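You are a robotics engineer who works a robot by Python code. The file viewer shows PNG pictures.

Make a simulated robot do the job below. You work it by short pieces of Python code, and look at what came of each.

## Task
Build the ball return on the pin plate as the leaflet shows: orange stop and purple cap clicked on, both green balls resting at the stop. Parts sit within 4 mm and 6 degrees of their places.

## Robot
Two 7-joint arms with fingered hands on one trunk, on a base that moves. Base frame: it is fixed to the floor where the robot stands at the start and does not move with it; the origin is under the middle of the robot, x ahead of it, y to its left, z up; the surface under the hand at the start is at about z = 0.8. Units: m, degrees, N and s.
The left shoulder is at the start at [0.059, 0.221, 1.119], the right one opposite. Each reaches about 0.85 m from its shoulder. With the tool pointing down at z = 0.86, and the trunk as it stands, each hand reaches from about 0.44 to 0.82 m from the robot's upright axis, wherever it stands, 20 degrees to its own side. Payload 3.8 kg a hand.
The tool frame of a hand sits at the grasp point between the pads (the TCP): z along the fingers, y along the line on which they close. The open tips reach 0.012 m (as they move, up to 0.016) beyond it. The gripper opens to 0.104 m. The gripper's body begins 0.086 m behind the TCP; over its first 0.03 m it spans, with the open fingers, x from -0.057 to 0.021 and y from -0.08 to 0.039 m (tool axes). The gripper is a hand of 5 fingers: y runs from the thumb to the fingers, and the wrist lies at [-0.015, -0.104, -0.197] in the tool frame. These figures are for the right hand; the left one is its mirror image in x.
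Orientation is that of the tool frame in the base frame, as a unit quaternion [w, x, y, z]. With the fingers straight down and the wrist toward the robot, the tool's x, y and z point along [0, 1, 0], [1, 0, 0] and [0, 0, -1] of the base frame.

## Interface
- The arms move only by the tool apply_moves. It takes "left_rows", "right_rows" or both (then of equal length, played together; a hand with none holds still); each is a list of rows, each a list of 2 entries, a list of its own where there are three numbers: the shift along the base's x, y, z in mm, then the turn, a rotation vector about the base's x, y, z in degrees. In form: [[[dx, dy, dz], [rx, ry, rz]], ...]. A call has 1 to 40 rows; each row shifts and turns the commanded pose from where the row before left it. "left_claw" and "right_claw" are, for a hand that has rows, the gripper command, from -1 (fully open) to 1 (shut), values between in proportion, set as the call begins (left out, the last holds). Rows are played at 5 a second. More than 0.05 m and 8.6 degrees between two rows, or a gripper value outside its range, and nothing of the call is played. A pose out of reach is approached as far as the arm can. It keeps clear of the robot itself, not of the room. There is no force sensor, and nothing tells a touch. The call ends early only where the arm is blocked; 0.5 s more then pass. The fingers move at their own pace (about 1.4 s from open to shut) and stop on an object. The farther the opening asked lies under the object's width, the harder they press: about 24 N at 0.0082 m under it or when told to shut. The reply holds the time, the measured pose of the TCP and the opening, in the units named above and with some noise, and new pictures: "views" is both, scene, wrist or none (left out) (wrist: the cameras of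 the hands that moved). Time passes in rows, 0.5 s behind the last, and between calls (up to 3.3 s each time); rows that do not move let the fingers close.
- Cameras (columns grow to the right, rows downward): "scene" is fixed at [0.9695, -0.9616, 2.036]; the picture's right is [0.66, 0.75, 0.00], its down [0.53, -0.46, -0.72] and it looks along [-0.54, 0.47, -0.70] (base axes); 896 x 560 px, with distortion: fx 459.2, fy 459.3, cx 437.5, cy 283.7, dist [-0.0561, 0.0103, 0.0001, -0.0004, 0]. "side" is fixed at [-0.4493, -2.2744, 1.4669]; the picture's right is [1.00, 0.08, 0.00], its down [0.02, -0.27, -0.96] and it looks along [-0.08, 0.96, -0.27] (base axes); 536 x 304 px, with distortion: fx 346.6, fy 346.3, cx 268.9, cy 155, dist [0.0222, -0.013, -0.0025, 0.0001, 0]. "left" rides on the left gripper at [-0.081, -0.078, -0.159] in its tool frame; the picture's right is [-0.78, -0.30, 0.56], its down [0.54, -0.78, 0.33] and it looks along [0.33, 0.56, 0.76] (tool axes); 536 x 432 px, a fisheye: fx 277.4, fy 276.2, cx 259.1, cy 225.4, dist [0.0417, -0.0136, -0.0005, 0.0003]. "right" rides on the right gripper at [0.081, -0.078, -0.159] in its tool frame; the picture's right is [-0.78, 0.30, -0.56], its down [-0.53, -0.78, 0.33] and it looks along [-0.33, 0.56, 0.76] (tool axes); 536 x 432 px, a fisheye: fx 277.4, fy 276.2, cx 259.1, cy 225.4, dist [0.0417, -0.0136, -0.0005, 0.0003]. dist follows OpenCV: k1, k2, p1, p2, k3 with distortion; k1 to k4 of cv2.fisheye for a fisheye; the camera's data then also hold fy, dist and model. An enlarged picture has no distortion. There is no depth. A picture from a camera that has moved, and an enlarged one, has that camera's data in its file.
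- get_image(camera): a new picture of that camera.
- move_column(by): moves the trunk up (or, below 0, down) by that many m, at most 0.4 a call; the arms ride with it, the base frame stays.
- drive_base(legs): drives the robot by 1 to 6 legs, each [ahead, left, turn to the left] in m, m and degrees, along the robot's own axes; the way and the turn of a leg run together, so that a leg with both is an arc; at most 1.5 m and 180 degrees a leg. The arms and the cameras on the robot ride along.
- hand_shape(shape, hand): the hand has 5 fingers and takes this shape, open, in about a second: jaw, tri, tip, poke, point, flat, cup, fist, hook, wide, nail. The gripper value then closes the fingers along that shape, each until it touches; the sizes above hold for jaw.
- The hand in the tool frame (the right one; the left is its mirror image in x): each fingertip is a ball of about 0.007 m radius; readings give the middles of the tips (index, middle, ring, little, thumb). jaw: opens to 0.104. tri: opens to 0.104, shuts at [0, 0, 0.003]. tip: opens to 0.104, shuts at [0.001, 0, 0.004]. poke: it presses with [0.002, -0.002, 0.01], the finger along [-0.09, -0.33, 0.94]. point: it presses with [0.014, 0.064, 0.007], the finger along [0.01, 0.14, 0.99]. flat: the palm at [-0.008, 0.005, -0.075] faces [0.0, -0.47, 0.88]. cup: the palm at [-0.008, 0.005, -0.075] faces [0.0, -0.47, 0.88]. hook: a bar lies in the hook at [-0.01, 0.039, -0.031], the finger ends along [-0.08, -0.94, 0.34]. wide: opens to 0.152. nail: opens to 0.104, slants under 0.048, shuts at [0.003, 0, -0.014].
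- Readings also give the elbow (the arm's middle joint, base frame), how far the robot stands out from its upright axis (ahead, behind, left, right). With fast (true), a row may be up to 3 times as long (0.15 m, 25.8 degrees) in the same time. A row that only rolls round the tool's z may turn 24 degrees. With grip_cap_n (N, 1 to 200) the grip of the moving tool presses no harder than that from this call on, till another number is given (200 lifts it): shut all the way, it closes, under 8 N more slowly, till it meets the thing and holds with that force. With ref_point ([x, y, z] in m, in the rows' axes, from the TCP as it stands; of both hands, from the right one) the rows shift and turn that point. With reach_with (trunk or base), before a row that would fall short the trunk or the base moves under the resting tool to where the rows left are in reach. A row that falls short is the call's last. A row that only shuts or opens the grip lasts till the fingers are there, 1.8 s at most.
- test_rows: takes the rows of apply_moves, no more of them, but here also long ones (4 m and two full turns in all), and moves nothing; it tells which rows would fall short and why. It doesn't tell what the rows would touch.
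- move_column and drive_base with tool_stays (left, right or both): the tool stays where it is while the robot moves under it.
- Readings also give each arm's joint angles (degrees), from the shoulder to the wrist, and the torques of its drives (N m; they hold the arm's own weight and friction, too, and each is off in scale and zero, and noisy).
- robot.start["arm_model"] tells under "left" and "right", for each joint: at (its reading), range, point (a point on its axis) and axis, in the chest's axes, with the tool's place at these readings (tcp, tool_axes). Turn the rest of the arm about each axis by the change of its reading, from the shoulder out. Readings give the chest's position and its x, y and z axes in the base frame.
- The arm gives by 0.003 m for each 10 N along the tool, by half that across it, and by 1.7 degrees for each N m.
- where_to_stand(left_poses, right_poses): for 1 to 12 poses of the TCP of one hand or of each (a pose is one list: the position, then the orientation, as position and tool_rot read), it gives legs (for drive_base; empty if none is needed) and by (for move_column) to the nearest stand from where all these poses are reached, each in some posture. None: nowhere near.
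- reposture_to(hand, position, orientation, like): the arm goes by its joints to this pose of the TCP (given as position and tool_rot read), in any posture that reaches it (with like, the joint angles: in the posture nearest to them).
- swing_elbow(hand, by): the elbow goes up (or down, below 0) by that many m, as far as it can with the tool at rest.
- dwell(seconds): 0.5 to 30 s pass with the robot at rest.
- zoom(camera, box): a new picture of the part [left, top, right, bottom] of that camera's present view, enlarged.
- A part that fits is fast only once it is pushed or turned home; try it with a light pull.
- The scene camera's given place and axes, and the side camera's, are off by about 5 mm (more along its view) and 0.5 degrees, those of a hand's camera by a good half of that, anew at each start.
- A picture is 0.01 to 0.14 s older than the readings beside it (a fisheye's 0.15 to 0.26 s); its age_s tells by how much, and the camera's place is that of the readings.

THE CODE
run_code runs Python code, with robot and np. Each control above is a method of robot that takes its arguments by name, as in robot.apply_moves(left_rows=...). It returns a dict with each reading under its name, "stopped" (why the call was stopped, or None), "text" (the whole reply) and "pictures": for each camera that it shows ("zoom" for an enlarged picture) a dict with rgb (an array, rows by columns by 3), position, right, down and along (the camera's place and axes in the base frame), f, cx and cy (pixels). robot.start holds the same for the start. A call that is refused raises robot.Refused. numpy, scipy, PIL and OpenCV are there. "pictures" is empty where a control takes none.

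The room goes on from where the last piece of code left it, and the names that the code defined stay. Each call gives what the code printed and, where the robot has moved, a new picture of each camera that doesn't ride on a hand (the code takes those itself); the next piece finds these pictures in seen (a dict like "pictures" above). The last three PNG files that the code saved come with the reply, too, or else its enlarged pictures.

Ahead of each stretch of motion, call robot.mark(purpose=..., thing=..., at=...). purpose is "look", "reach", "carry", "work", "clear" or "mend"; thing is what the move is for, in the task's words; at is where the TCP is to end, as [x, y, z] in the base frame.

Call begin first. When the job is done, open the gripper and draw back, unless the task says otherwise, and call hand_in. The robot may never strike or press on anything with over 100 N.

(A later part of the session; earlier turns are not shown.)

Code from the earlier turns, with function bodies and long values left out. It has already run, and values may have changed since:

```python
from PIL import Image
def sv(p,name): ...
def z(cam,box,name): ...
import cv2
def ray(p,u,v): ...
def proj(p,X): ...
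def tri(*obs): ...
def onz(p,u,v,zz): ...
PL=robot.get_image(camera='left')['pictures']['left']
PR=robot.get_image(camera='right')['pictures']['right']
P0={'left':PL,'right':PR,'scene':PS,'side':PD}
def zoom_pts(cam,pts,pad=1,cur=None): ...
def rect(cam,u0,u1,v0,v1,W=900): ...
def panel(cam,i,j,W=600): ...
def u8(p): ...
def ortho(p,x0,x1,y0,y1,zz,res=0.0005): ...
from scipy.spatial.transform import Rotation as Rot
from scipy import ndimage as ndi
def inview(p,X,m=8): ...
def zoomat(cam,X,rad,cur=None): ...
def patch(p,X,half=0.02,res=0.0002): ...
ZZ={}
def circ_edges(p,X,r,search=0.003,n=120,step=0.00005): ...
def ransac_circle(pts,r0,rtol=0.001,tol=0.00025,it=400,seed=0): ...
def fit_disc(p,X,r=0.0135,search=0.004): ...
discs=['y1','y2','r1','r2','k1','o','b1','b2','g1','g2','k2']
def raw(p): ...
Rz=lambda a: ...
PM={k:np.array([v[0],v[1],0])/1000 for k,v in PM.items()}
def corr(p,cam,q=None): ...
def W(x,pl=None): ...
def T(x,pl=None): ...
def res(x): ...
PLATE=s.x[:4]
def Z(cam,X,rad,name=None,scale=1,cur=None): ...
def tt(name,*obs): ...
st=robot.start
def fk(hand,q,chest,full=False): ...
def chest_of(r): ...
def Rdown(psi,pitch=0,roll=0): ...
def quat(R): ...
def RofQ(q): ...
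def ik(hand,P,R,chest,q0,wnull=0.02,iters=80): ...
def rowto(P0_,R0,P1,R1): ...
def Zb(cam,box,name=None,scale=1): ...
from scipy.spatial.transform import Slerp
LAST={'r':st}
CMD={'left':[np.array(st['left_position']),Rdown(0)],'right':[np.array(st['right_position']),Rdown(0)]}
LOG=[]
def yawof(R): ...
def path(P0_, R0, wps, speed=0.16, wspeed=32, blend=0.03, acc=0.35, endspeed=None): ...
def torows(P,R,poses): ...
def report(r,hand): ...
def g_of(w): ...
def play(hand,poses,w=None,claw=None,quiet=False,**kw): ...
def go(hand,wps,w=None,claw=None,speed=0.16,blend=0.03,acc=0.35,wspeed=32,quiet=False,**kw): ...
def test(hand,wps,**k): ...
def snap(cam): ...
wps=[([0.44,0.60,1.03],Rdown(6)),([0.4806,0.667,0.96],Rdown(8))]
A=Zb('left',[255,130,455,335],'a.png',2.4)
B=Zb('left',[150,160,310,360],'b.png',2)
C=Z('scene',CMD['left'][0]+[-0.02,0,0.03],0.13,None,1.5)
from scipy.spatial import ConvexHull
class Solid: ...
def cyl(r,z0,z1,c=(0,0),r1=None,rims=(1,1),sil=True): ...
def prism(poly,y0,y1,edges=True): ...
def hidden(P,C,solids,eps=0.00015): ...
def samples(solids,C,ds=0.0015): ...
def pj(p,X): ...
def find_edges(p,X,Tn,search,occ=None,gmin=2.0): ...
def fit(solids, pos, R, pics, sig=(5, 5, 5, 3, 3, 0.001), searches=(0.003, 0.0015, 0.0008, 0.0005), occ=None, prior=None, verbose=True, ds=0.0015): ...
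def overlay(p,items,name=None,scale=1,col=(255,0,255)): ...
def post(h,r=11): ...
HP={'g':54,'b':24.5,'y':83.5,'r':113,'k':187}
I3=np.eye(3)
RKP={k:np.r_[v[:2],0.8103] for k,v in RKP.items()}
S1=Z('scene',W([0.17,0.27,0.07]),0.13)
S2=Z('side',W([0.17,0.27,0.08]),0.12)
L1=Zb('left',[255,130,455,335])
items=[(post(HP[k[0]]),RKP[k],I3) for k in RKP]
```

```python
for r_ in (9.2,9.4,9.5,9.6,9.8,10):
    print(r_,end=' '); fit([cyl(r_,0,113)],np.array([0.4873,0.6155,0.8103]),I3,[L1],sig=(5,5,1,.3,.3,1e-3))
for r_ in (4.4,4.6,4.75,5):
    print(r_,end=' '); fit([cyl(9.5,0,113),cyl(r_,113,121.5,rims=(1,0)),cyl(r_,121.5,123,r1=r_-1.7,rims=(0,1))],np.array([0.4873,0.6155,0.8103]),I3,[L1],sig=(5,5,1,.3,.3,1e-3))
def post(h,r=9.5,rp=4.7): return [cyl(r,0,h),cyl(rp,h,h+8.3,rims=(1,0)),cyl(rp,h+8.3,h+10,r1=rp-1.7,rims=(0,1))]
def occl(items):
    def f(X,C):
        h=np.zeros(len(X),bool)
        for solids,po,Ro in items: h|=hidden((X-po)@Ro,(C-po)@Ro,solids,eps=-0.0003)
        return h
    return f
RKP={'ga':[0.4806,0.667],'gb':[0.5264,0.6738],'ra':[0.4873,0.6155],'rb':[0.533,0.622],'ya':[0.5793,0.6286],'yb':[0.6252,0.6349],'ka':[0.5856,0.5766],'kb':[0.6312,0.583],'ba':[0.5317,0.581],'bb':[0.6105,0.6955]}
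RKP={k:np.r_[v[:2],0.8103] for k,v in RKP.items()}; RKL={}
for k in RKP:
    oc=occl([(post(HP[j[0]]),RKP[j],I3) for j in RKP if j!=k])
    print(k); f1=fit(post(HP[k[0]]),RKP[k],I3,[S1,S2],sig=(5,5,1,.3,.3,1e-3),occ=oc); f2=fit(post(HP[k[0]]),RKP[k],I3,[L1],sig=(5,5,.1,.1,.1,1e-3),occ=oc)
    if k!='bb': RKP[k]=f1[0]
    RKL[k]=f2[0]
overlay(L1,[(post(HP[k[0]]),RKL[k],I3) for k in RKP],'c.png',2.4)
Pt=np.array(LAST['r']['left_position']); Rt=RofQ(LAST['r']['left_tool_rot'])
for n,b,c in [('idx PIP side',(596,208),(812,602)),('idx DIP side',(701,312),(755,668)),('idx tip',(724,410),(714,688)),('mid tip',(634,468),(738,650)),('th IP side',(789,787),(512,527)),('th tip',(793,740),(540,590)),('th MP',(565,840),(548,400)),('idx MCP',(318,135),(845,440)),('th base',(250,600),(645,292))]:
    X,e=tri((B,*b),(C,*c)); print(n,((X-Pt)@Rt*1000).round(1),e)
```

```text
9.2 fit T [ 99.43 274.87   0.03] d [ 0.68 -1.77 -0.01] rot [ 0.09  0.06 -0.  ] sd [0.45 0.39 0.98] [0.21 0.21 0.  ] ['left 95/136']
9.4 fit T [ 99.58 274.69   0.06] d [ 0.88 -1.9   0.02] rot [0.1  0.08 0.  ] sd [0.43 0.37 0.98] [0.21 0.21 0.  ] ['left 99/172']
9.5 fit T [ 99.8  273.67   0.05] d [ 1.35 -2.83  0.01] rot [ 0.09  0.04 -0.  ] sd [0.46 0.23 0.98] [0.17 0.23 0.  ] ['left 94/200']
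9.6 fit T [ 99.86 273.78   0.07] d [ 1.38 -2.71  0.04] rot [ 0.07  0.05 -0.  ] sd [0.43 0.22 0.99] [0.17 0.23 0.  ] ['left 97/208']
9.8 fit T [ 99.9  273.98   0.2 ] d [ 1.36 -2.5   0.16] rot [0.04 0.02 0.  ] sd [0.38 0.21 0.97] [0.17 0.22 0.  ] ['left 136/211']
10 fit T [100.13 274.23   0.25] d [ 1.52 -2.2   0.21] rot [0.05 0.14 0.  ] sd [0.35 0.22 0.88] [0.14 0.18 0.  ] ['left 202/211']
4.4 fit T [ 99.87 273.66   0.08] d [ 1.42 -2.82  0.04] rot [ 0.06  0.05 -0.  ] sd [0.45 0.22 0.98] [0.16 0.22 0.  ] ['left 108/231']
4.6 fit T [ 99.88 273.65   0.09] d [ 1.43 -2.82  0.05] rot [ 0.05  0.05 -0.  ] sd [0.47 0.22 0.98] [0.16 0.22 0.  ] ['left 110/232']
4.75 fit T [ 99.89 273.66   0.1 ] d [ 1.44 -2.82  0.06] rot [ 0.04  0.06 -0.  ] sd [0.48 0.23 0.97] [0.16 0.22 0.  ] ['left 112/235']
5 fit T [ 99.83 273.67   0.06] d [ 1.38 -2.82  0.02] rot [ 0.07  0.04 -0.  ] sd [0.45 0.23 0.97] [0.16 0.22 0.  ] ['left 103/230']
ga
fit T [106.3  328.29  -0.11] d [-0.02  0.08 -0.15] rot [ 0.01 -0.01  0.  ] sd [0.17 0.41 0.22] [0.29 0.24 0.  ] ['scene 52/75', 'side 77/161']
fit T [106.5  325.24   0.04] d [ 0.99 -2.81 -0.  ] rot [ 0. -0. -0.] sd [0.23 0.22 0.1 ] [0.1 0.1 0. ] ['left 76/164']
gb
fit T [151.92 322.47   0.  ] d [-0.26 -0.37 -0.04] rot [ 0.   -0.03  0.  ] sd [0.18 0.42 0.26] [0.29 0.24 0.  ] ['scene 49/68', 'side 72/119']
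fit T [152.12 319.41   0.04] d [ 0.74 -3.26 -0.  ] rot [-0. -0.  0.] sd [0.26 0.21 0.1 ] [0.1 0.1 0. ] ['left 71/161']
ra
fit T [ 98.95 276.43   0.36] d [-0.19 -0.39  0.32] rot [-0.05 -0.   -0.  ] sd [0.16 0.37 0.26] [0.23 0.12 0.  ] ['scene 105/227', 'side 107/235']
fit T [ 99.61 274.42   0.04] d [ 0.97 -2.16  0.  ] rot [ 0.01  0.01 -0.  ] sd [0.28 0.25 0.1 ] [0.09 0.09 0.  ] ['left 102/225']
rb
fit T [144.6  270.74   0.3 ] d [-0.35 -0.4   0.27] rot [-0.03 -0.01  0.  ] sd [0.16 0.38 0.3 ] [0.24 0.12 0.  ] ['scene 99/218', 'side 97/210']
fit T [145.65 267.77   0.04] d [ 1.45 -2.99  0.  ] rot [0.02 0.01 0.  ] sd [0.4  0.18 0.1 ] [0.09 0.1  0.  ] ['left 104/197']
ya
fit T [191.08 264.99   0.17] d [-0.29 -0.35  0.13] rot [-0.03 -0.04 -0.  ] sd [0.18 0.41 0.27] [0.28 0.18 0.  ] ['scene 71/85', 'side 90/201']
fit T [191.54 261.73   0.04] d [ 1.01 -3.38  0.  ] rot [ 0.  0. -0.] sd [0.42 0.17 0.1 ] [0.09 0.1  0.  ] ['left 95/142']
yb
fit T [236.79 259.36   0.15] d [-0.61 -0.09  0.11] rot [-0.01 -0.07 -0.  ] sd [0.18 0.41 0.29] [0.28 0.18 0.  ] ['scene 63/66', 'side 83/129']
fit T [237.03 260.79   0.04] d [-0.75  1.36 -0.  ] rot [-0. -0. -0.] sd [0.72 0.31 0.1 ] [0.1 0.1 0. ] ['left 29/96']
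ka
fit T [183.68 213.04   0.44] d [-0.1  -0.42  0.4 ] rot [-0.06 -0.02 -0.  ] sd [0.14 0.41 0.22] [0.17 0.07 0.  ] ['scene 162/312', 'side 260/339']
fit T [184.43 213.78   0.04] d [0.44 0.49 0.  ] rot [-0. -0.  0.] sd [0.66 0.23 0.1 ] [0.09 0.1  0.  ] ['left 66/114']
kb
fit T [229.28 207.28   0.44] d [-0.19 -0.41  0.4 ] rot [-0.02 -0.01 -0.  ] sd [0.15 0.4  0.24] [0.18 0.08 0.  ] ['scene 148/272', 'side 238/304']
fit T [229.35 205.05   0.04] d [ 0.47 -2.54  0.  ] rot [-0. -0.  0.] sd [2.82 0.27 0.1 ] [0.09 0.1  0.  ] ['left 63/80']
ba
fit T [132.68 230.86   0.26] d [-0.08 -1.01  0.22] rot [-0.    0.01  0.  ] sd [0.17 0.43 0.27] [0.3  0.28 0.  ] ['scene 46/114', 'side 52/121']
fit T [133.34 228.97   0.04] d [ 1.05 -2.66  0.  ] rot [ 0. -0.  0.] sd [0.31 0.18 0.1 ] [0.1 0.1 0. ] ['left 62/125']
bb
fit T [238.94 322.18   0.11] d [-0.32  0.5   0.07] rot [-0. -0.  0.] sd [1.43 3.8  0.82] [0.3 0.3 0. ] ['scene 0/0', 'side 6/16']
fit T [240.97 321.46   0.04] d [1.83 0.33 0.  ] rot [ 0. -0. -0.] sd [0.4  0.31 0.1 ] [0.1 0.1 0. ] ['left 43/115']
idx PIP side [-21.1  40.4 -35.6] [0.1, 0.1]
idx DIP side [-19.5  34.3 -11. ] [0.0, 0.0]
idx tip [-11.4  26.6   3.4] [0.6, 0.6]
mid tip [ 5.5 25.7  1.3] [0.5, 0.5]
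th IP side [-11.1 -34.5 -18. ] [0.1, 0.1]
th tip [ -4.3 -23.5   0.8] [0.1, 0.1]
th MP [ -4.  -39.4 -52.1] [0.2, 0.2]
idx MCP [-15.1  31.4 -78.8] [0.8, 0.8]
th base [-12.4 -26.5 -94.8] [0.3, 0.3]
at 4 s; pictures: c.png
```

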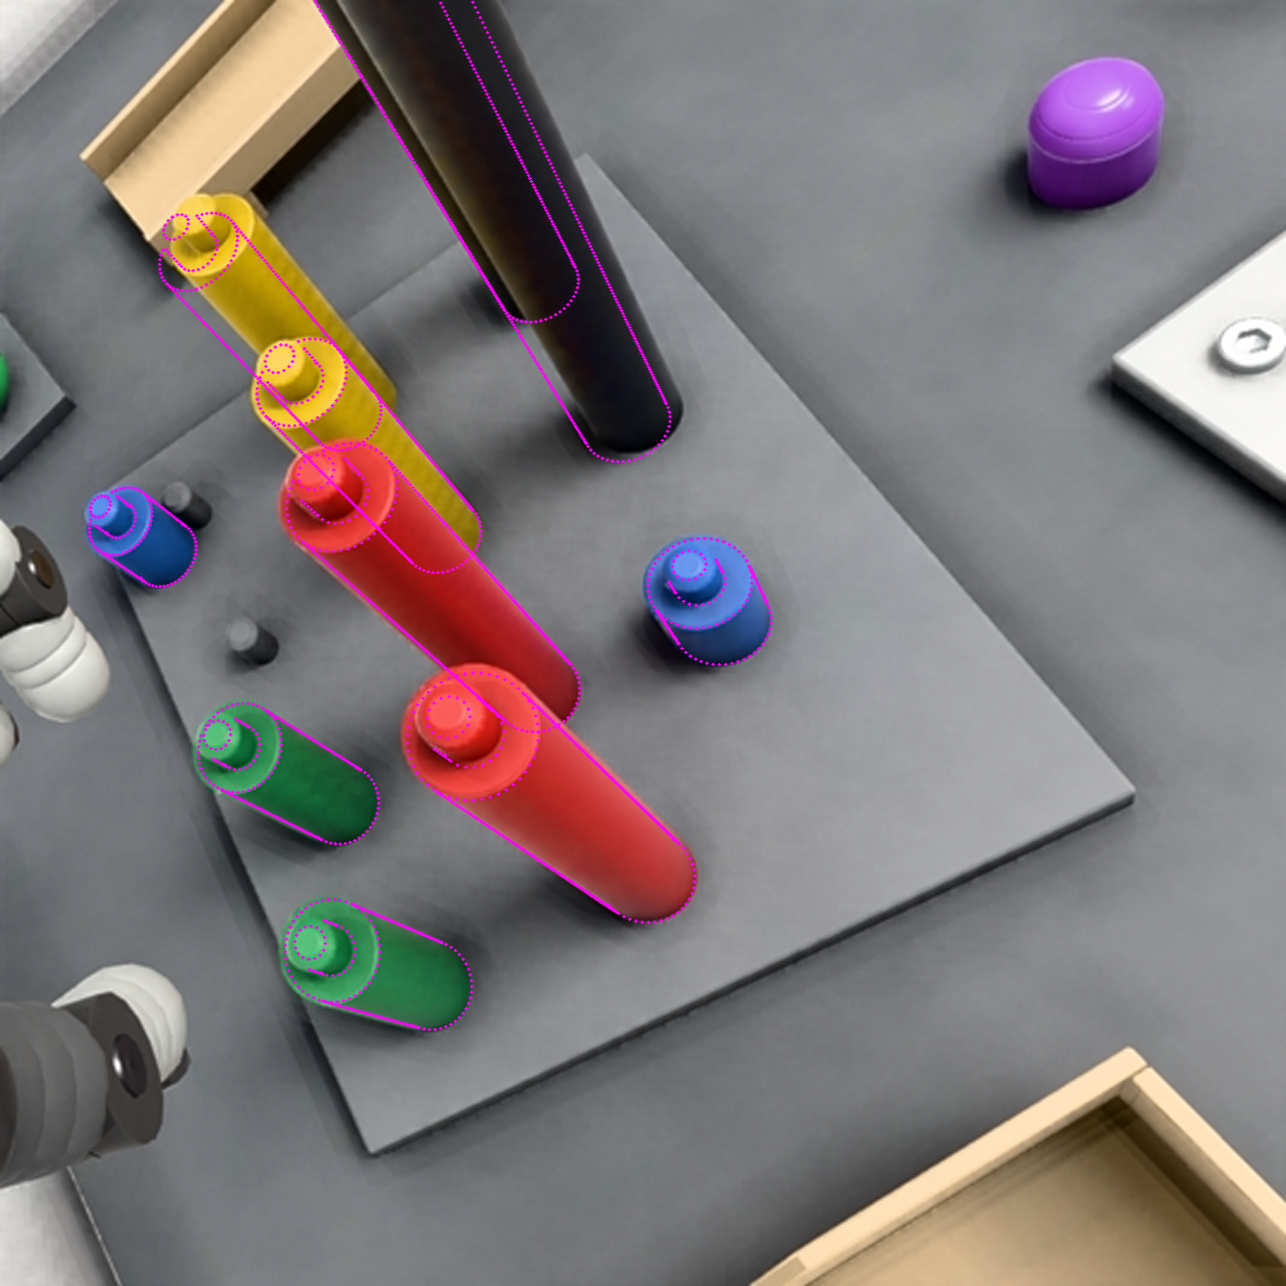

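```python
def post(h,r=10,rp=5): return [cyl(r,0,h-0.3),cyl(rp,h-0.3,h+8.2,rims=(0,0)),cyl(rp,h+8.2,h+10,r1=rp-1.8,rims=(0,1))]
def disc(): return [cyl(13.45,-0.05,0.05,rims=(0,1),sil=False)]
def pin(h=14): return [cyl(5,0,h-1.8,rims=(0,0)),cyl(5,h-1.8,h,r1=3.2,rims=(0,1))]
def moved(p,x,piv):
    Rm=Rot.from_rotvec(x[3:]).as_matrix(); o=dict(p)
    o['position']=piv+Rm@(p['position']-piv)+x[:3]
    for k in ('right','down','along'): o[k]=Rm@p[k]
    return o
def SG(s): return np.r_[np.array(s[:3])/1000,np.radians(s[3:])]
def joint(objs,views,searches=(0.003,0.0015,0.0008,0.0005),occ=None,verbose=True,ds=0.0015,others=()):
    # objs: {name:dict(s,p,R,sig or None, only=[view names])}; views: {name:dict(pics,sig or None,piv)}
    names=[('o',k) for k in objs if objs[k].get('sig') is not None]+[('v',k) for k in views if views[k].get('sig') is not None]
    ix={n:6*i for i,n in enumerate(names)}; x=np.zeros(6*len(names))
    sg=np.concatenate([SG((objs if t=='o' else views)[k]['sig']) for t,k in names])
    gx=lambda t,k:x[ix[t,k]:ix[t,k]+6] if (t,k) in ix else np.zeros(6)
    opose=lambda k,d:(objs[k]['p']+d[:3],Rot.from_rotvec(d[3:]).as_matrix()@objs[k]['R'])
    for se in searches:
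        data=[]
        cur={k:opose(k,gx('o',k)) for k in objs}
        for vn,v in views.items():
            for p in v['pics']:
                if 'lab' not in p: p['lab']=cv2.cvtColor(cv2.GaussianBlur(u8(p),(0,0),0.8).astype('float32')/255,cv2.COLOR_RGB2Lab)*np.float32([2.0,1.5,1.5])
                pm=moved(p,gx('v',vn),v.get('piv',p['position'])); H_,W_=p['rgb'].shape[:2]
                for k,o in objs.items():
                    if 'only' in o and vn not in o['only']: continue
                    if p.get('for') and k not in p['for']: continue
                    po,Ro=cur[k]; Pm,Tn=samples(o['s'],(pm['position']-po)@Ro,o.get('ds',ds)); X=Pm@Ro.T+po
                    if len(X)==0: continue
                    uv=pj(pm,X); m=(uv[:,0]>0)&(uv[:,0]<W_)&(uv[:,1]>0)&(uv[:,1]<H_)&((X-pm['position'])@pm['along']>0.03)
                    if m.sum()<3: continue
                    Pm,Tn,X=Pm[m],Tn[m],X[m]
                    m=~occl([(objs[j]['s'],*cur[j]) for j in objs if j!=k and not objs[j].get('flat')]+list(others))(X,pm['position'])
                    if occ: m&=~occ(X,pm['position'])
                    if m.sum()<3: continue
                    Pm,Tn,X=Pm[m],Tn[m],X[m]
                    ok,e,n,ppm,wt=find_edges(pm,X,Tn@Ro.T,se)
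                    if ok.sum()>2: data.append((vn,p,k,Pm[ok],e[ok],n[ok],ppm[ok],wt[ok]*np.clip(ppm[ok]/3000,0.3,1.5)*o.get('w',1)))
        for it in range(8):
            Hs=np.diag(1/sg**2); g=x/sg**2; stats={}
            for vn,p,k,Pm,e,n,ppm,wt in data:
                piv=views[vn].get('piv',p['position'])
                pm=moved(p,gx('v',vn),piv); po,Ro=opose(k,gx('o',k)); X=Pm@Ro.T+po
                Rc=np.array([pm['right'],pm['down'],pm['along']]); c_=(X-pm['position'])@Rc.T
                r0=((c_[:,:2]/c_[:,2:]*pm['f']+[pm['cx'],pm['cy']]-e)*n).sum(1)/ppm
                gr=(np.c_[n,-(n*c_[:,:2]).sum(1)/c_[:,2]]*(pm['f']/c_[:,2]/ppm)[:,None])@Rc
                J=np.zeros((len(r0),len(x)))
                if ('o',k) in ix: J[:,ix['o',k]:ix['o',k]+6]=np.c_[gr,np.cross(X-po,gr)]
                if ('v',vn) in ix: J[:,ix['v',vn]:ix['v',vn]+6]=-np.c_[gr,np.cross(X-piv-gx('v',vn)[:3],gr)]
                c=max(se*(0.6 if it<3 else 0.35),0.00015); w=wt/(1+(r0/c)**2)**2/0.0005**2
                Hs+=J.T@(J*w[:,None]); g=g+J.T@(w*r0)
                s_=stats.setdefault((k,vn),[0,0]); s_[0]+=int((abs(r0)<0.00025).sum()); s_[1]+=len(r0)
            x=x-np.linalg.solve(Hs,g)
    sd=np.sqrt(np.diag(np.linalg.inv(Hs))); out={}
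    for t,k in names:
        d=gx(t,k); s_=sd[ix[t,k]:ix[t,k]+6]
        if t=='o': out[k]=opose(k,d)
        else: out[k]=d.copy()
        inf={(b if t=='o' else a):'%d/%d'%tuple(v) for (a,b),v in stats.items() if (a if t=='o' else b)==k}
        if verbose: print(k,('T %s'%(T(out[k][0])*1000).round(2) if t=='o' else ''),'d',(d[:3]*1000).round(2),np.degrees(d[3:]).round(2),'sd',(s_[:3]*1000).round(2),np.degrees(s_[3:]).round(2),inf)
    return out
def pic0(cam,p):
    q=corr(p,cam); q['cam']=cam; return q
RP=Rz(PLATE[3])
PM['p1']=np.array([-0.045,0.025,0]);PM['p2']=np.array([-0.125,0.025,0])
def plate_objs(skip=()):
    o={}
    for k in PM:
        if k in skip: continue
        if k in discs: o['d_'+k]=dict(s=disc(),p=W(PM[k]),R=RP,flat=True)
        o['pin_'+k]=dict(s=pin(PINH),p=W(PM[k]),R=RP,w=0.5)
    return o
PINH=14
V0={'L0':dict(pics=[dict(pic0('left',ZZ['left',k]),**{'for':['d_'+k,'pin_'+k]}) for k in PM],sig=(1,1,1,.2,.2,.2)),
    'R0':dict(pics=[dict(pic0('right',ZZ['right',k]),**{'for':['d_'+k,'pin_'+k]}) for k in PM if ('right',k) in ZZ],sig=(1,1,1,.2,.2,.2)),
    'scene':dict(pics=[Z('scene',W([0,0,0]),0.13),Z('scene',W([0.17,0.27,0.07]),0.13)],sig=(3,3,6,.2,.2,.2)),
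    'side':dict(pics=[Z('side',W([0,0,0]),0.13),Z('side',W([0.17,0.27,0.08]),0.12)],sig=(3,6,3,.2,.2,.2)),
    'L1':dict(pics=[L1,Z('left',W(PM['g1']),0.025),Z('left',W(PM['y2']),0.025),Zb('left',[265,40,375,150])],sig=(3,3,3,.3,.3,.3))}
objs=plate_objs()
for k in PM: objs['pin_'+k]['sig']=(0.01,0.01,3,1e-3,1e-3,1e-3) if k in discs else (3,3,3,1e-3,1e-3,1e-3)
for k in RKP: objs[k]=dict(s=post(HP[k[0]]),p=RKP[k].copy(),R=I3,sig=(3,3,0.5,.1,.1,1e-3))
out=joint(objs,V0)
```

```text
pin_y1 T [ 85.   -45.     0.71] d [-0.    0.    0.71] [-0. -0.  0.] sd [0.01 0.01 0.34] [0. 0. 0.] {'L0': '22/29', 'R0': '22/29', 'scene': '19/30', 'side': '8/28'}
pin_y2 T [85.   35.    0.63] d [-0.    0.    0.63] [ 0. -0. -0.] sd [0.01 0.01 0.21] [0. 0. 0.] {'L0': '20/30', 'R0': '20/28', 'scene': '21/30', 'side': '17/48', 'L1': '26/30'}
pin_r1 T [ 35.   -85.     0.53] d [0.   0.   0.53] [-0.  0.  0.] sd [0.01 0.01 0.38] [0. 0. 0.] {'L0': '19/30', 'R0': '18/26', 'scene': '22/30', 'side': '9/30'}
pin_r2 T [-45.  -85.    0.4] d [0.  0.  0.4] [-0.  0.  0.] sd [0.01 0.01 0.36] [0. 0. 0.] {'L0': '15/26', 'R0': '14/27', 'scene': '25/30', 'side': '9/30'}
pin_k1 T [-47.   -47.     0.47] d [0.   0.   0.47] [-0.  0. -0.] sd [0.01 0.01 0.4 ] [0. 0. 0.] {'L0': '22/30', 'R0': '16/27', 'scene': '19/27', 'side': '14/30'}
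pin_o T [-85.  -77.5   0.4] d [0.  0.  0.4] [-0.  0.  0.] sd [0.01 0.01 0.4 ] [0. 0. 0.] {'L0': '18/26', 'R0': '15/27', 'scene': '25/30', 'side': '11/30'}
pin_b1 T [-85.   -35.     0.79] d [0.   0.   0.79] [-0.  0.  0.] sd [0.01 0.01 0.46] [0. 0. 0.] {'L0': '23/29', 'R0': '20/28', 'scene': '18/30', 'side': '15/29'}
pin_b2 T [-85.    45.    -0.19] d [ 0.   -0.   -0.19] [0. 0. 0.] sd [0.01 0.01 0.44] [0. 0. 0.] {'L0': '14/28', 'scene': '14/23', 'side': '8/30'}
pin_g1 T [45.  85.   0.2] d [-0.  -0.   0.2] [ 0. -0. -0.] sd [0.01 0.01 0.27] [0. 0. 0.] {'L0': '22/30', 'scene': '24/29', 'side': '27/60', 'L1': '22/29'}
pin_g2 T [-35.    85.     0.36] d [0.   0.   0.36] [-0.  0.  0.] sd [0.01 0.01 0.33] [0. 0. 0.] {'L0': '18/29', 'scene': '23/30', 'side': '23/55'}
pin_k2 T [-123.   -123.     -0.01] d [-0.    0.   -0.01] [-0. -0. -0.] sd [0.01 0.01 0.57] [0. 0. 0.] {'L0': '17/29', 'R0': '16/29', 'side': '15/29'}
pin_p1 T [-45.11  23.77  -1.36] d [ 0.21 -1.22 -1.36] [-0.  0.  0.] sd [0.23 0.18 0.4 ] [0. 0. 0.] {'L0': '17/22', 'scene': '16/29', 'side': '2/30'}
pin_p2 T [-125.56   23.9    -1.47] d [-0.26 -1.2  -1.47] [ 0. -0. -0.] sd [0.25 0.21 0.42] [0. 0. 0.] {'L0': '10/21', 'scene': '17/30', 'side': '2/30'}
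ga T [105.74 327.75   0.09] d [-0.4  -0.67  0.2 ] [-0.01 -0.    0.  ] sd [0.15 0.19 0.2 ] [0.09 0.08 0.  ] {'scene': '57/67', 'side': '110/239', 'L1': '135/156'}
gb T [151.34 321.97   0.15] d [-0.43 -0.63  0.15] [-0.  0. -0.] sd [0.15 0.18 0.19] [0.09 0.09 0.  ] {'scene': '53/63', 'side': '113/155', 'L1': '122/153'}
ra T [ 99.32 276.12   0.73] d [ 0.44 -0.21  0.37] [ 0.01 -0.    0.  ] sd [0.13 0.15 0.2 ] [0.07 0.06 0.  ] {'scene': '169/230', 'side': '193/328', 'L1': '203/236'}
rb T [145.02 270.31   0.8 ] d [ 0.52 -0.31  0.5 ] [-0.  0.  0.] sd [0.14 0.16 0.18] [0.07 0.06 0.  ] {'scene': '105/213', 'side': '127/273', 'L1': '138/193'}
ya T [190.49 264.39   0.69] d [-0.41 -0.74  0.52] [-0.03 -0.01  0.  ] sd [0.14 0.16 0.18] [0.08 0.07 0.  ] {'scene': '72/77', 'side': '190/287', 'L1': '111/131'}
yb T [236.14 258.62   0.7 ] d [-0.43 -0.89  0.55] [-0.01 -0.01  0.  ] sd [0.15 0.17 0.19] [0.09 0.08 0.  ] {'scene': '63/65', 'side': '81/169', 'L1': '124/148'}
ka T [184.12 212.96   0.19] d [ 0.44  0.04 -0.25] [ 0.    0.01 -0.  ] sd [0.13 0.12 0.14] [0.05 0.04 0.  ] {'scene': '157/299', 'side': '150/441', 'L1': '337/392'}
kb T [229.67 206.67   0.34] d [ 0.54 -0.49 -0.1 ] [-0.08 -0.   -0.  ] sd [0.14 0.15 0.14] [0.05 0.05 0.  ] {'scene': '143/263', 'side': '159/407', 'L1': '165/240'}
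ba T [133.02 231.3   -0.13] d [ 0.22  0.51 -0.39] [ 0.  0. -0.] sd [0.12 0.13 0.13] [0.1 0.1 0. ] {'scene': '87/108', 'side': '89/224', 'L1': '94/118'}
bb T [239.85 324.05   0.35] d [0.07 2.55 0.31] [ 0.  0. -0.] sd [0.19 0.21 0.27] [0.1 0.1 0. ] {'scene': '21/21', 'side': '13/26', 'L1': '86/108'}
L0  d [0.07 0.12 0.1 ] [-0.01  0.01 -0.  ] sd [0.34 0.43 0.21] [0.05 0.05 0.02] {'d_y1': '50/50', 'pin_y1': '22/29', 'd_y2': '51/51', 'pin_y2': '20/30', 'd_r1': '55/55', 'pin_r1': '19/30', 'd_r2': '56/56', 'pin_r2': '15/26', 'd_k1': '56/56', 'pin_k1': '22/30', 'd_o': '56/56', 'pin_o': '18/26', 'd_b1': '56/56', 'pin_b1': '23/29', 'd_b2': '56/56', 'pin_b2': '14/28', 'd_g1': '56/56', 'pin_g1': '22/30', 'd_g2': '56/56', 'pin_g2': '18/29', 'd_k2': '56/56', 'pin_k2': '17/29', 'pin_p1': '17/22', 'pin_p2': '10/21'}
R0  d [0.18 0.05 0.2 ] [-0.01  0.02  0.  ] sd [0.62 0.55 0.34] [0.07 0.07 0.02] {'d_y1': '56/56', 'pin_y1': '22/29', 'd_y2': '54/54', 'pin_y2': '20/28', 'd_r1': '56/56', 'pin_r1': '18/26', 'd_r2': '56/56', 'pin_r2': '14/27', 'd_k1': '56/56', 'pin_k1': '16/27', 'd_o': '56/56', 'pin_o': '15/27', 'd_b1': '56/56', 'pin_b1': '20/28', 'd_k2': '56/56', 'pin_k2': '16/29'}
scene  d [ 1.09  0.34 -0.27] [-0.01  0.04  0.01] sd [0.95 0.66 1.12] [0.03 0.03 0.02] {'d_y1': '48/48', 'pin_y1': '19/30', 'd_y2': '48/48', 'pin_y2': '21/30', 'd_r1': '48/48', 'pin_r1': '22/30', 'd_r2': '48/48', 'pin_r2': '25/30', 'd_k1': '48/48', 'pin_k1': '19/27', 'd_o': '48/48', 'pin_o': '25/30', 'd_b1': '48/48', 'pin_b1': '18/30', 'd_b2': '39/43', 'pin_b2': '14/23', 'd_g1': '49/49', 'pin_g1': '24/29', 'd_g2': '49/49', 'pin_g2': '23/30', 'pin_p1': '16/29', 'pin_p2': '17/30', 'ga': '57/67', 'gb': '53/63', 'ra': '169/230', 'rb': '105/213', 'ya': '72/77', 'yb': '63/65', 'ka': '157/299', 'kb': '143/263', 'ba': '87/108',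 'bb': '21/21'}
side  d [ 0.27 -2.34  2.45] [-0.02  0.06  0.01] sd [1.39 1.62 1.27] [0.02 0.03 0.03] {'d_y1': '35/43', 'pin_y1': '8/28', 'd_y2': '37/48', 'pin_y2': '17/48', 'd_r1': '13/49', 'pin_r1': '9/30', 'd_r2': '43/49', 'pin_r2': '9/30', 'd_k1': '32/36', 'pin_k1': '14/30', 'd_o': '35/40', 'pin_o': '11/30', 'd_b1': '42/49', 'pin_b1': '15/29', 'd_b2': '40/49', 'pin_b2': '8/30', 'd_g1': '42/73', 'pin_g1': '27/60', 'd_g2': '33/49', 'pin_g2': '23/55', 'd_k2': '42/49', 'pin_k2': '15/29', 'pin_p1': '2/30', 'pin_p2': '2/30', 'ga': '110/239', 'gb': '113/155', 'ra': '193/328', 'rb': '127/273', 'ya': '190/287', 'yb': '81/169', 'ka': '150/441', 'kb': '159/407', 'ba': '89/224', 'bb': '13/26'}
L1  d [-1.47  1.85 -0.46] [-0.08 -0.05  0.14] sd [0.32 0.26 0.19] [0.04 0.06 0.03] {'ga': '135/156', 'gb': '122/153', 'ra': '203/236', 'rb': '138/193', 'ya': '111/131', 'yb': '124/148', 'ka': '337/392', 'kb': '165/240', 'ba': '94/118', 'bb': '86/108', 'd_g1': '46/46', 'pin_g1': '22/29', 'd_y2': '48/48', 'pin_y2': '26/30'}
at 4 s; pictures: 135_zoom.png, 136_zoom.png, 137_zoom.png
```

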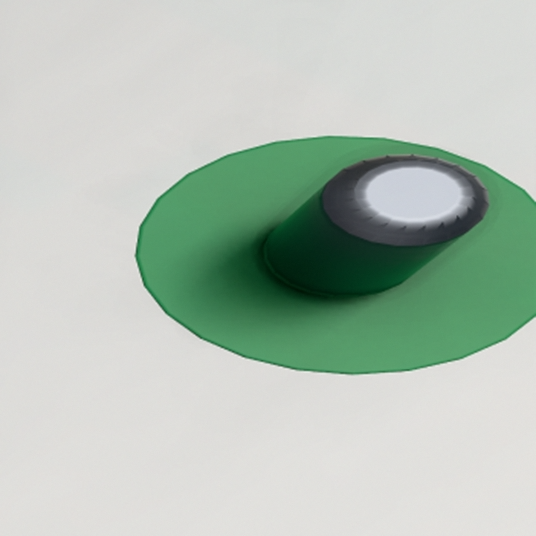

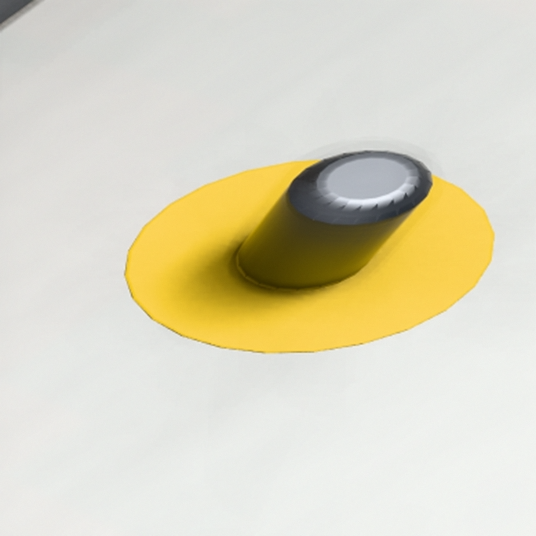

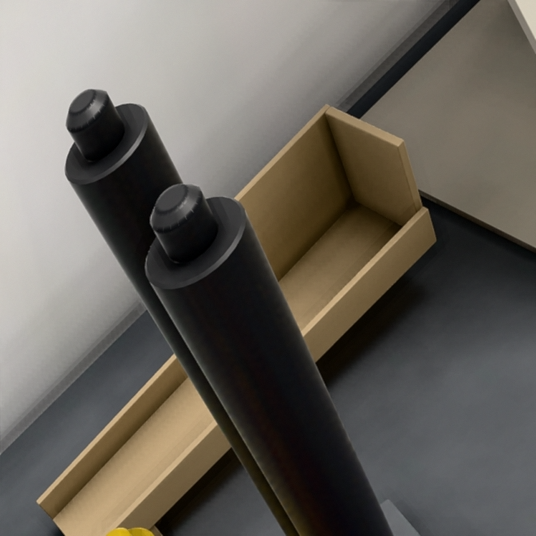

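```python
EX={'scene':out['scene'],'side':out['side'],'left':out['L1'],'right':out['R0']}
for k in RKP: RKP[k]=out[k][0].copy(); RKP[k][2]=PLATE[2]
PINH=14.5
def fin(p,cam,name,scale):
    p=corr(p,cam); p=moved(p,EX[cam],p['position']); p['cam']=cam
    if scale!=1:
        im=u8(p); p['rgb']=cv2.resize(im,None,fx=scale,fy=scale,interpolation=cv2.INTER_CUBIC)
        p['f']*=scale; p['cx']=(p['cx']+0.5)*scale-0.5; p['cy']=(p['cy']+0.5)*scale-0.5
    if name: sv(p,name)
    return p
def Z(cam,X,rad,name=None,scale=1):
    X=np.array(X,float); p=P0[cam]; pc=corr(p,cam); pc=moved(pc,EX[cam],pc['position'])
    d=X-pc['position']; d/=np.linalg.norm(d); e1=np.cross(d,pc['down']); e1/=np.linalg.norm(e1); e2=np.cross(d,e1)
    uv=proj(pc,[X+rad*(np.cos(t)*e1+np.sin(t)*e2) for t in np.arange(8)*np.pi/4]); lo=uv.min(0); hi=uv.max(0); H,W_=p['rgb'].shape[:2]
    box=[int(max(0,lo[0])),int(max(0,lo[1])),int(min(W_,hi[0]+1)),int(min(H,hi[1]+1))]
    return fin(robot.zoom(camera=cam,box=box)['pictures']['zoom'],cam,name,scale)
def Zb(cam,box,name=None,scale=1): return fin(robot.zoom(camera=cam,box=box)['pictures']['zoom'],cam,name,scale)
tips=np.array(LAST['r']['left_fingertips'])
def drawtips(p,P,R,tips,name,scale):
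    im=cv2.resize(u8(p),None,fx=scale,fy=scale,interpolation=cv2.INTER_CUBIC)
    for t in tips:
        X=P+R@t; d=X-p['position']; d/=np.linalg.norm(d); e1=np.cross(d,p['down']); e1/=np.linalg.norm(e1); e2=np.cross(d,e1)
        for u,v in (pj(p,np.array([X+0.007*(np.cos(a_)*e1+np.sin(a_)*e2) for a_ in np.arange(40)*np.pi/20]))+0.5)*scale-0.5:
            cv2.circle(im,(int(u),int(v)),1,(255,0,255),-1)
    Image.fromarray(im).save(name)
Pv=Pt+EX['left'][:3]; Rv=Rot.from_rotvec(EX['left'][3:]).as_matrix()@Rt
pc=corr(P0['left'],'left'); Pv=pc['position']+EX['left'][:3]+Rot.from_rotvec(EX['left'][3:]).as_matrix()@(Pt-pc['position'])
print(Pt,Pv)
a1=Z('left',Pt,0.045); a2=Z('scene',Pt,0.04); a3=Z('side',Pt,0.04)
drawtips(a1,Pv,Rv,tips[[0,1,4]],'a.png',2);drawtips(a2,Pv,Rv,tips[[0,1,4]],'b.png',1.2);drawtips(a3,Pv,Rv,tips[[0,1,4]],'c.png',2)
```

```text
[0.48   0.6655 0.9605] [0.4784 0.6673 0.96  ]
at 4 s; pictures: a.png, b.png, c.png
```

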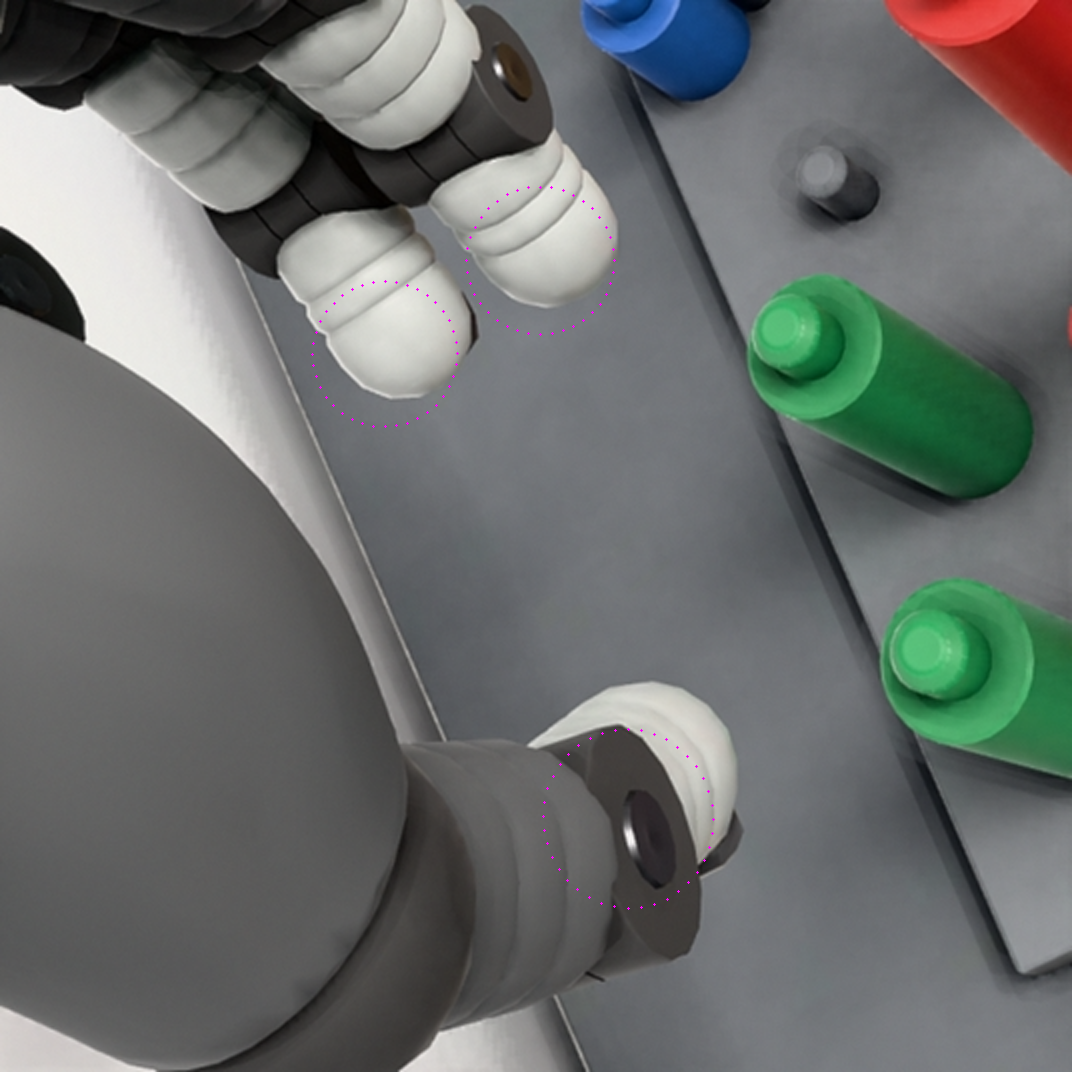

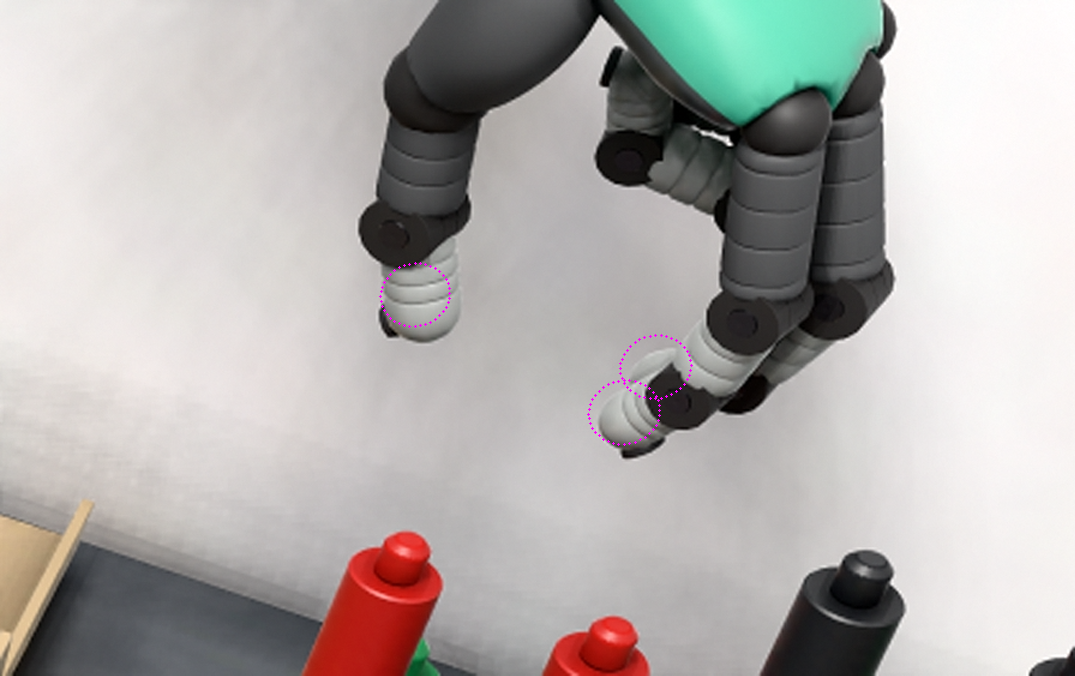

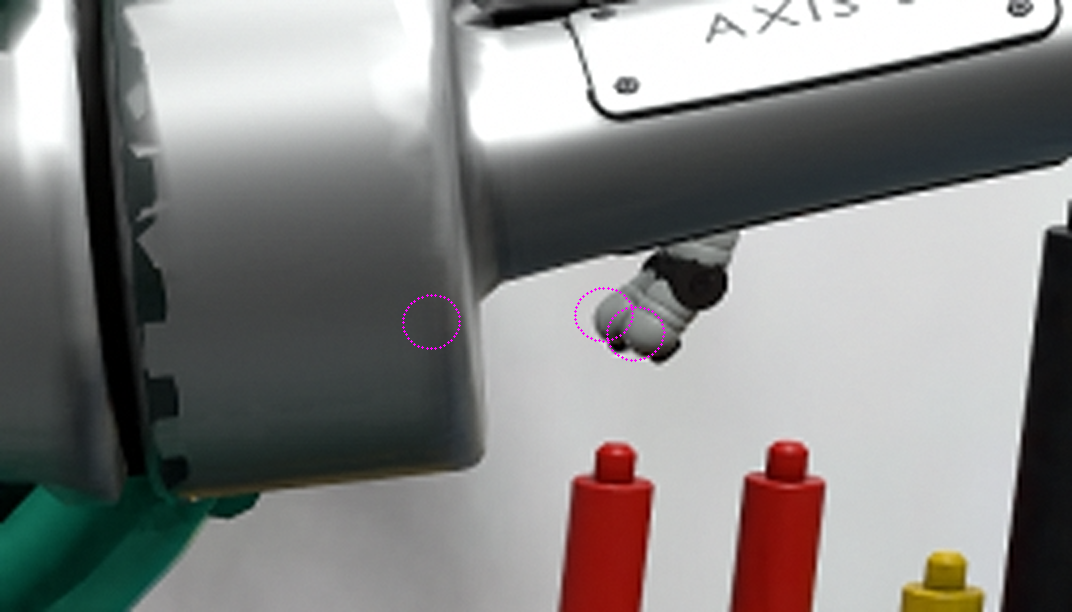

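```python
HE={'left':np.array([-0.0008,0.0022,0.0]),'right':np.zeros(3)}   # true TCP relative to the camera-derived one (tool axes)
def tcp(hand):
    r=LAST['r']; P=np.array(r[hand+'_position']); 
    pc=corr(P0[hand],hand); pm=moved(pc,EX[hand],pc['position'])
    Rc=np.array([pm['right'],pm['down'],pm['along']]).T
    R=Rc@RCT[hand].T
    return pm['position']-R@PCT[hand]+R@HE[hand],R
RCT={};PCT={}
_pc=corr(PL,'left'); RCT['left']=Rdown(0).T@np.array([_pc['right'],_pc['down'],_pc['along']]).T; PCT['left']=Rdown(0).T@(_pc['position']-np.array(st['left_position']))
_pc=corr(PR,'right'); RCT['right']=Rdown(0).T@np.array([_pc['right'],_pc['down'],_pc['along']]).T; PCT['right']=Rdown(0).T@(_pc['position']-np.array(st['right_position']))
def capsules(hand,tips=None,shape=None):
    r=LAST['r']; t=np.array(r[hand+'_fingertips'] if tips is None else tips)*1000; s=1 if hand=='left' else -1; shape=shape or r[hand+'_shape']
    t=t*[s,1,1]; C=[]
    mcp=np.array([[-12,29,-79],[10,32,-81],[31,29,-80],[49,24,-83.]])
    for i in range(4):
        if t[i,2]>-30:
            k=t[i,1]; pip=np.array([0.5*(mcp[i,0]+t[i,0]),25+0.58*k+(4 if i==1 else 0),-36+(t[i,2]-3)*0.4]); dip=np.array([0.2*mcp[i,0]+0.8*t[i,0],0.86*k+12.5,t[i,2]-15])
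        else: pip=np.array([mcp[i,0]-3,22,-36.]); dip=np.array([t[i,0],0,-34.])
        C+=[(mcp[i],pip,10),(pip,dip,8.5),(dip,t[i],7.5)]
    k=t[4,1]; mp=np.array([-1,-28+0.46*k,-52]); ip=np.array([0,-14+0.8*k,-18])
    C+=[(np.array([-8,-27,-93.]),mp,16),(mp,ip,10.5),(ip,t[4],8)]
    for xx in (-8,10,28,44): C.append((np.array([xx,22,-88.]),np.array([xx*0.6+4,-45,-125.]),15))
    C.append((np.array([15,-60,-138.]),np.array([15,-104,-197.]),42))
    return [(a_*[s,1,1]/1000,b_*[s,1,1]/1000,r_/1000) for a_,b_,r_ in C]
def handocc(hands=('left',),m=0.002):
    caps=[]
    for h in hands:
        P,R=tcp(h); caps+=[(P+R@a_,P+R@b_,r_+m) for a_,b_,r_ in capsules(h)]
    def f(X,C):
        D=C-X; L=np.linalg.norm(D,axis=1); D=D/L[:,None]; hid=np.zeros(len(X),bool)
        for a_,b_,r_ in caps:
            for s_ in np.linspace(0,1,max(2,int(np.linalg.norm(b_-a_)/(r_*0.5))+1)):
                q=a_+(b_-a_)*s_-X; t=np.clip((q*D).sum(1),0,L); hid|=np.linalg.norm(q-D*t[:,None],axis=1)<r_
        return hid
    return f
WORLD=plate_objs()
for k in RKP: WORLD[k]=dict(s=post(HP[k[0]]),p=RKP[k].copy(),R=I3)
def fixed(): return {k:{a:b for a,b in v.items() if a!='sig'} for k,v in WORLD.items()}
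def tiles(cam,pts,size=130,maxn=6):
    pc=corr(P0[cam],cam); pc=moved(pc,EX[cam],pc['position']); H,W_=P0[cam]['rgb'].shape[:2]
    pts=[X for X in pts if inview(pc,X,6)]
    if not pts: return []
    uv=proj(pc,pts); left=np.ones(len(uv),bool); out=[]
    while left.any() and len(out)<maxn:
        best=None
        for c0 in uv[left]:
            for ox in (-0.3,0,0.3):
                for oy in (-0.3,0,0.3):
                    c=c0+np.array([ox,oy])*size; m=left&(abs(uv-c).max(1)<size*0.36)
                    if best is None or m.sum()>best.sum(): best=m
        lo=uv[best].min(0)-18; hi=uv[best].max(0)+18; left&=~best
        out.append(Zb(cam,[int(max(0,lo[0])),int(max(0,lo[1])),int(min(W_,hi[0])),int(min(H,hi[1]))]))
    return out
TRUE={}; CLOG=[]
def loc(hand,extra=None,views=None,sig=(3,3,3,.3,.3,.3),searches=(0.003,0.0015,0.0008,0.0005),verbose=False,others=()):
    snap(hand); objs=fixed(); oc=handocc((hand,)); pc=corr(P0[hand],hand)
    pts=[o['p']+o['R']@np.array([0,0,zz]) for k,o in objs.items() if not k.startswith('pin') for zz in {0,round(max(s.V[:,2].max() for s in o['s']),3)}]
    pts=np.array(pts); pts=pts[~oc(pts,pc['position'])]
    pics=tiles(hand,pts); piv=tcp(hand)[0]
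    V={'h':dict(pics=pics,sig=sig,piv=piv)}
    o=joint(objs,V,searches=searches,occ=oc,verbose=verbose,ds=0.002,others=others); d=o['h']
    pm=moved(moved(pc,EX[hand],pc['position']),d,piv)
    EX[hand]=np.r_[pm['position']-pc['position'],(Rot.from_rotvec(d[3:])*Rot.from_rotvec(EX[hand][3:])).as_rotvec()]
    P,R=tcp(hand); TRUE[hand]=(P,R); r=LAST['r']
    CLOG.append((hand,P,R,CMD[hand][0].copy(),CMD[hand][1].copy(),np.array(r[hand+'_position']),r[hand+'_joint angles']))
    print('loc',hand,'T',(T(P)*1000).round(2),'true-cmd',((P-CMD[hand][0])*1000).round(2),np.degrees(Rot.from_matrix(R@CMD[hand][1].T).as_rotvec()).round(2),'true-read',((P-r[hand+'_position'])*1000).round(2),'step',(d[:3]*1000).round(2),np.degrees(d[3:]).round(2),len(pics),'tiles')
    return P,R
def aim(hand,P,R):
    # commanded pose that should give the true pose P,R, by the last measured offset
    Pt_,Rt_,Pc,Rc=[c for c in CLOG if c[0]==hand][-1][1:5]
    return np.array(P)-(Pt_-Pc),(Rc@Rt_.T)@R
P,R=loc('left',verbose=True)
Rg=Rdown(8); Pg=RKP['ga']+[0,0,0.046]-0.0013*Rg[:,1]
robot.mark(purpose='reach',thing='green post',at=Pg.tolist())
go('left',[aim('left',Pg,Rg)],w=0.029,speed=0.09)
P,R=loc('left'); print('post in tool',((RKP['ga']-P)@R*1000).round(1),LAST['r']['left_fingertips'])
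Z('left',P+[0,0,-0.015],0.06,'a.png',2);Z('scene',P,0.06,'b.png',1);Z('side',P,0.06,'c.png',2);
```

```text
h  d [ 0.18  0.08 -0.21] [-0.02  0.05 -0.01] sd [0.08 0.04 0.07] [0.01 0.03 0.01] {'gb': '201/237', 'ra': '347/373', 'rb': '264/328', 'ya': '118/154', 'yb': '122/173', 'ka': '250/302', 'kb': '133/223', 'ba': '146/178', 'bb': '117/131', 'ga': '103/118', 'd_y2': '34/36', 'pin_y2': '16/25', 'd_g1': '41/42', 'pin_g1': '13/22'}
loc left T [107.62 327.81 149.45] true-cmd [ 1.39 -0.03 -0.29] [-0.09 -0.12 -0.11] true-read [ 1.99  1.47 -0.79] step [ 0.18  0.08 -0.21] [-0.02  0.05 -0.01] 6 tiles
t 7.2 stopped None | P [0.4766 0.6656 0.8556] T [102.1 327.9  45.3] yaw 7.9 | meas-cmd mm [-0.9 -0.7 -1. ] deg [-0.17 -0.2  -0.24] | grip 0.029
  q [12.5, 67.6, 17.1, 68.0, 74.3, -63.8, -21.2] tau [7.37, 15.31, 6.91, 4.3, 0.23, 0.82, -0.05] elbowT [-313.  262.  212.] chest [0.0196, 0.0012, 1.1279]
loc left T [104.09 327.15  45.39] true-cmd [ 1.25 -0.86 -0.9 ] [-0.04 -0.42 -0.26] true-read [ 2.16 -0.2   0.05] step [ 2.41 -1.48  1.56] [ 0.24 -0.24 -0.27] 5 tiles
post in tool [ 0.8  1.3 45.4] [[-0.0089, 0.0213, 0.0035], [0.0095, 0.0219, 0.0043], [0.0249, -0.0071, -0.0562], [0.0364, -0.0076, -0.0615], [0.0003, -0.0217, 0.0026]]
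at 7 s; pictures: scene, side, a.png, b.png, c.png
```

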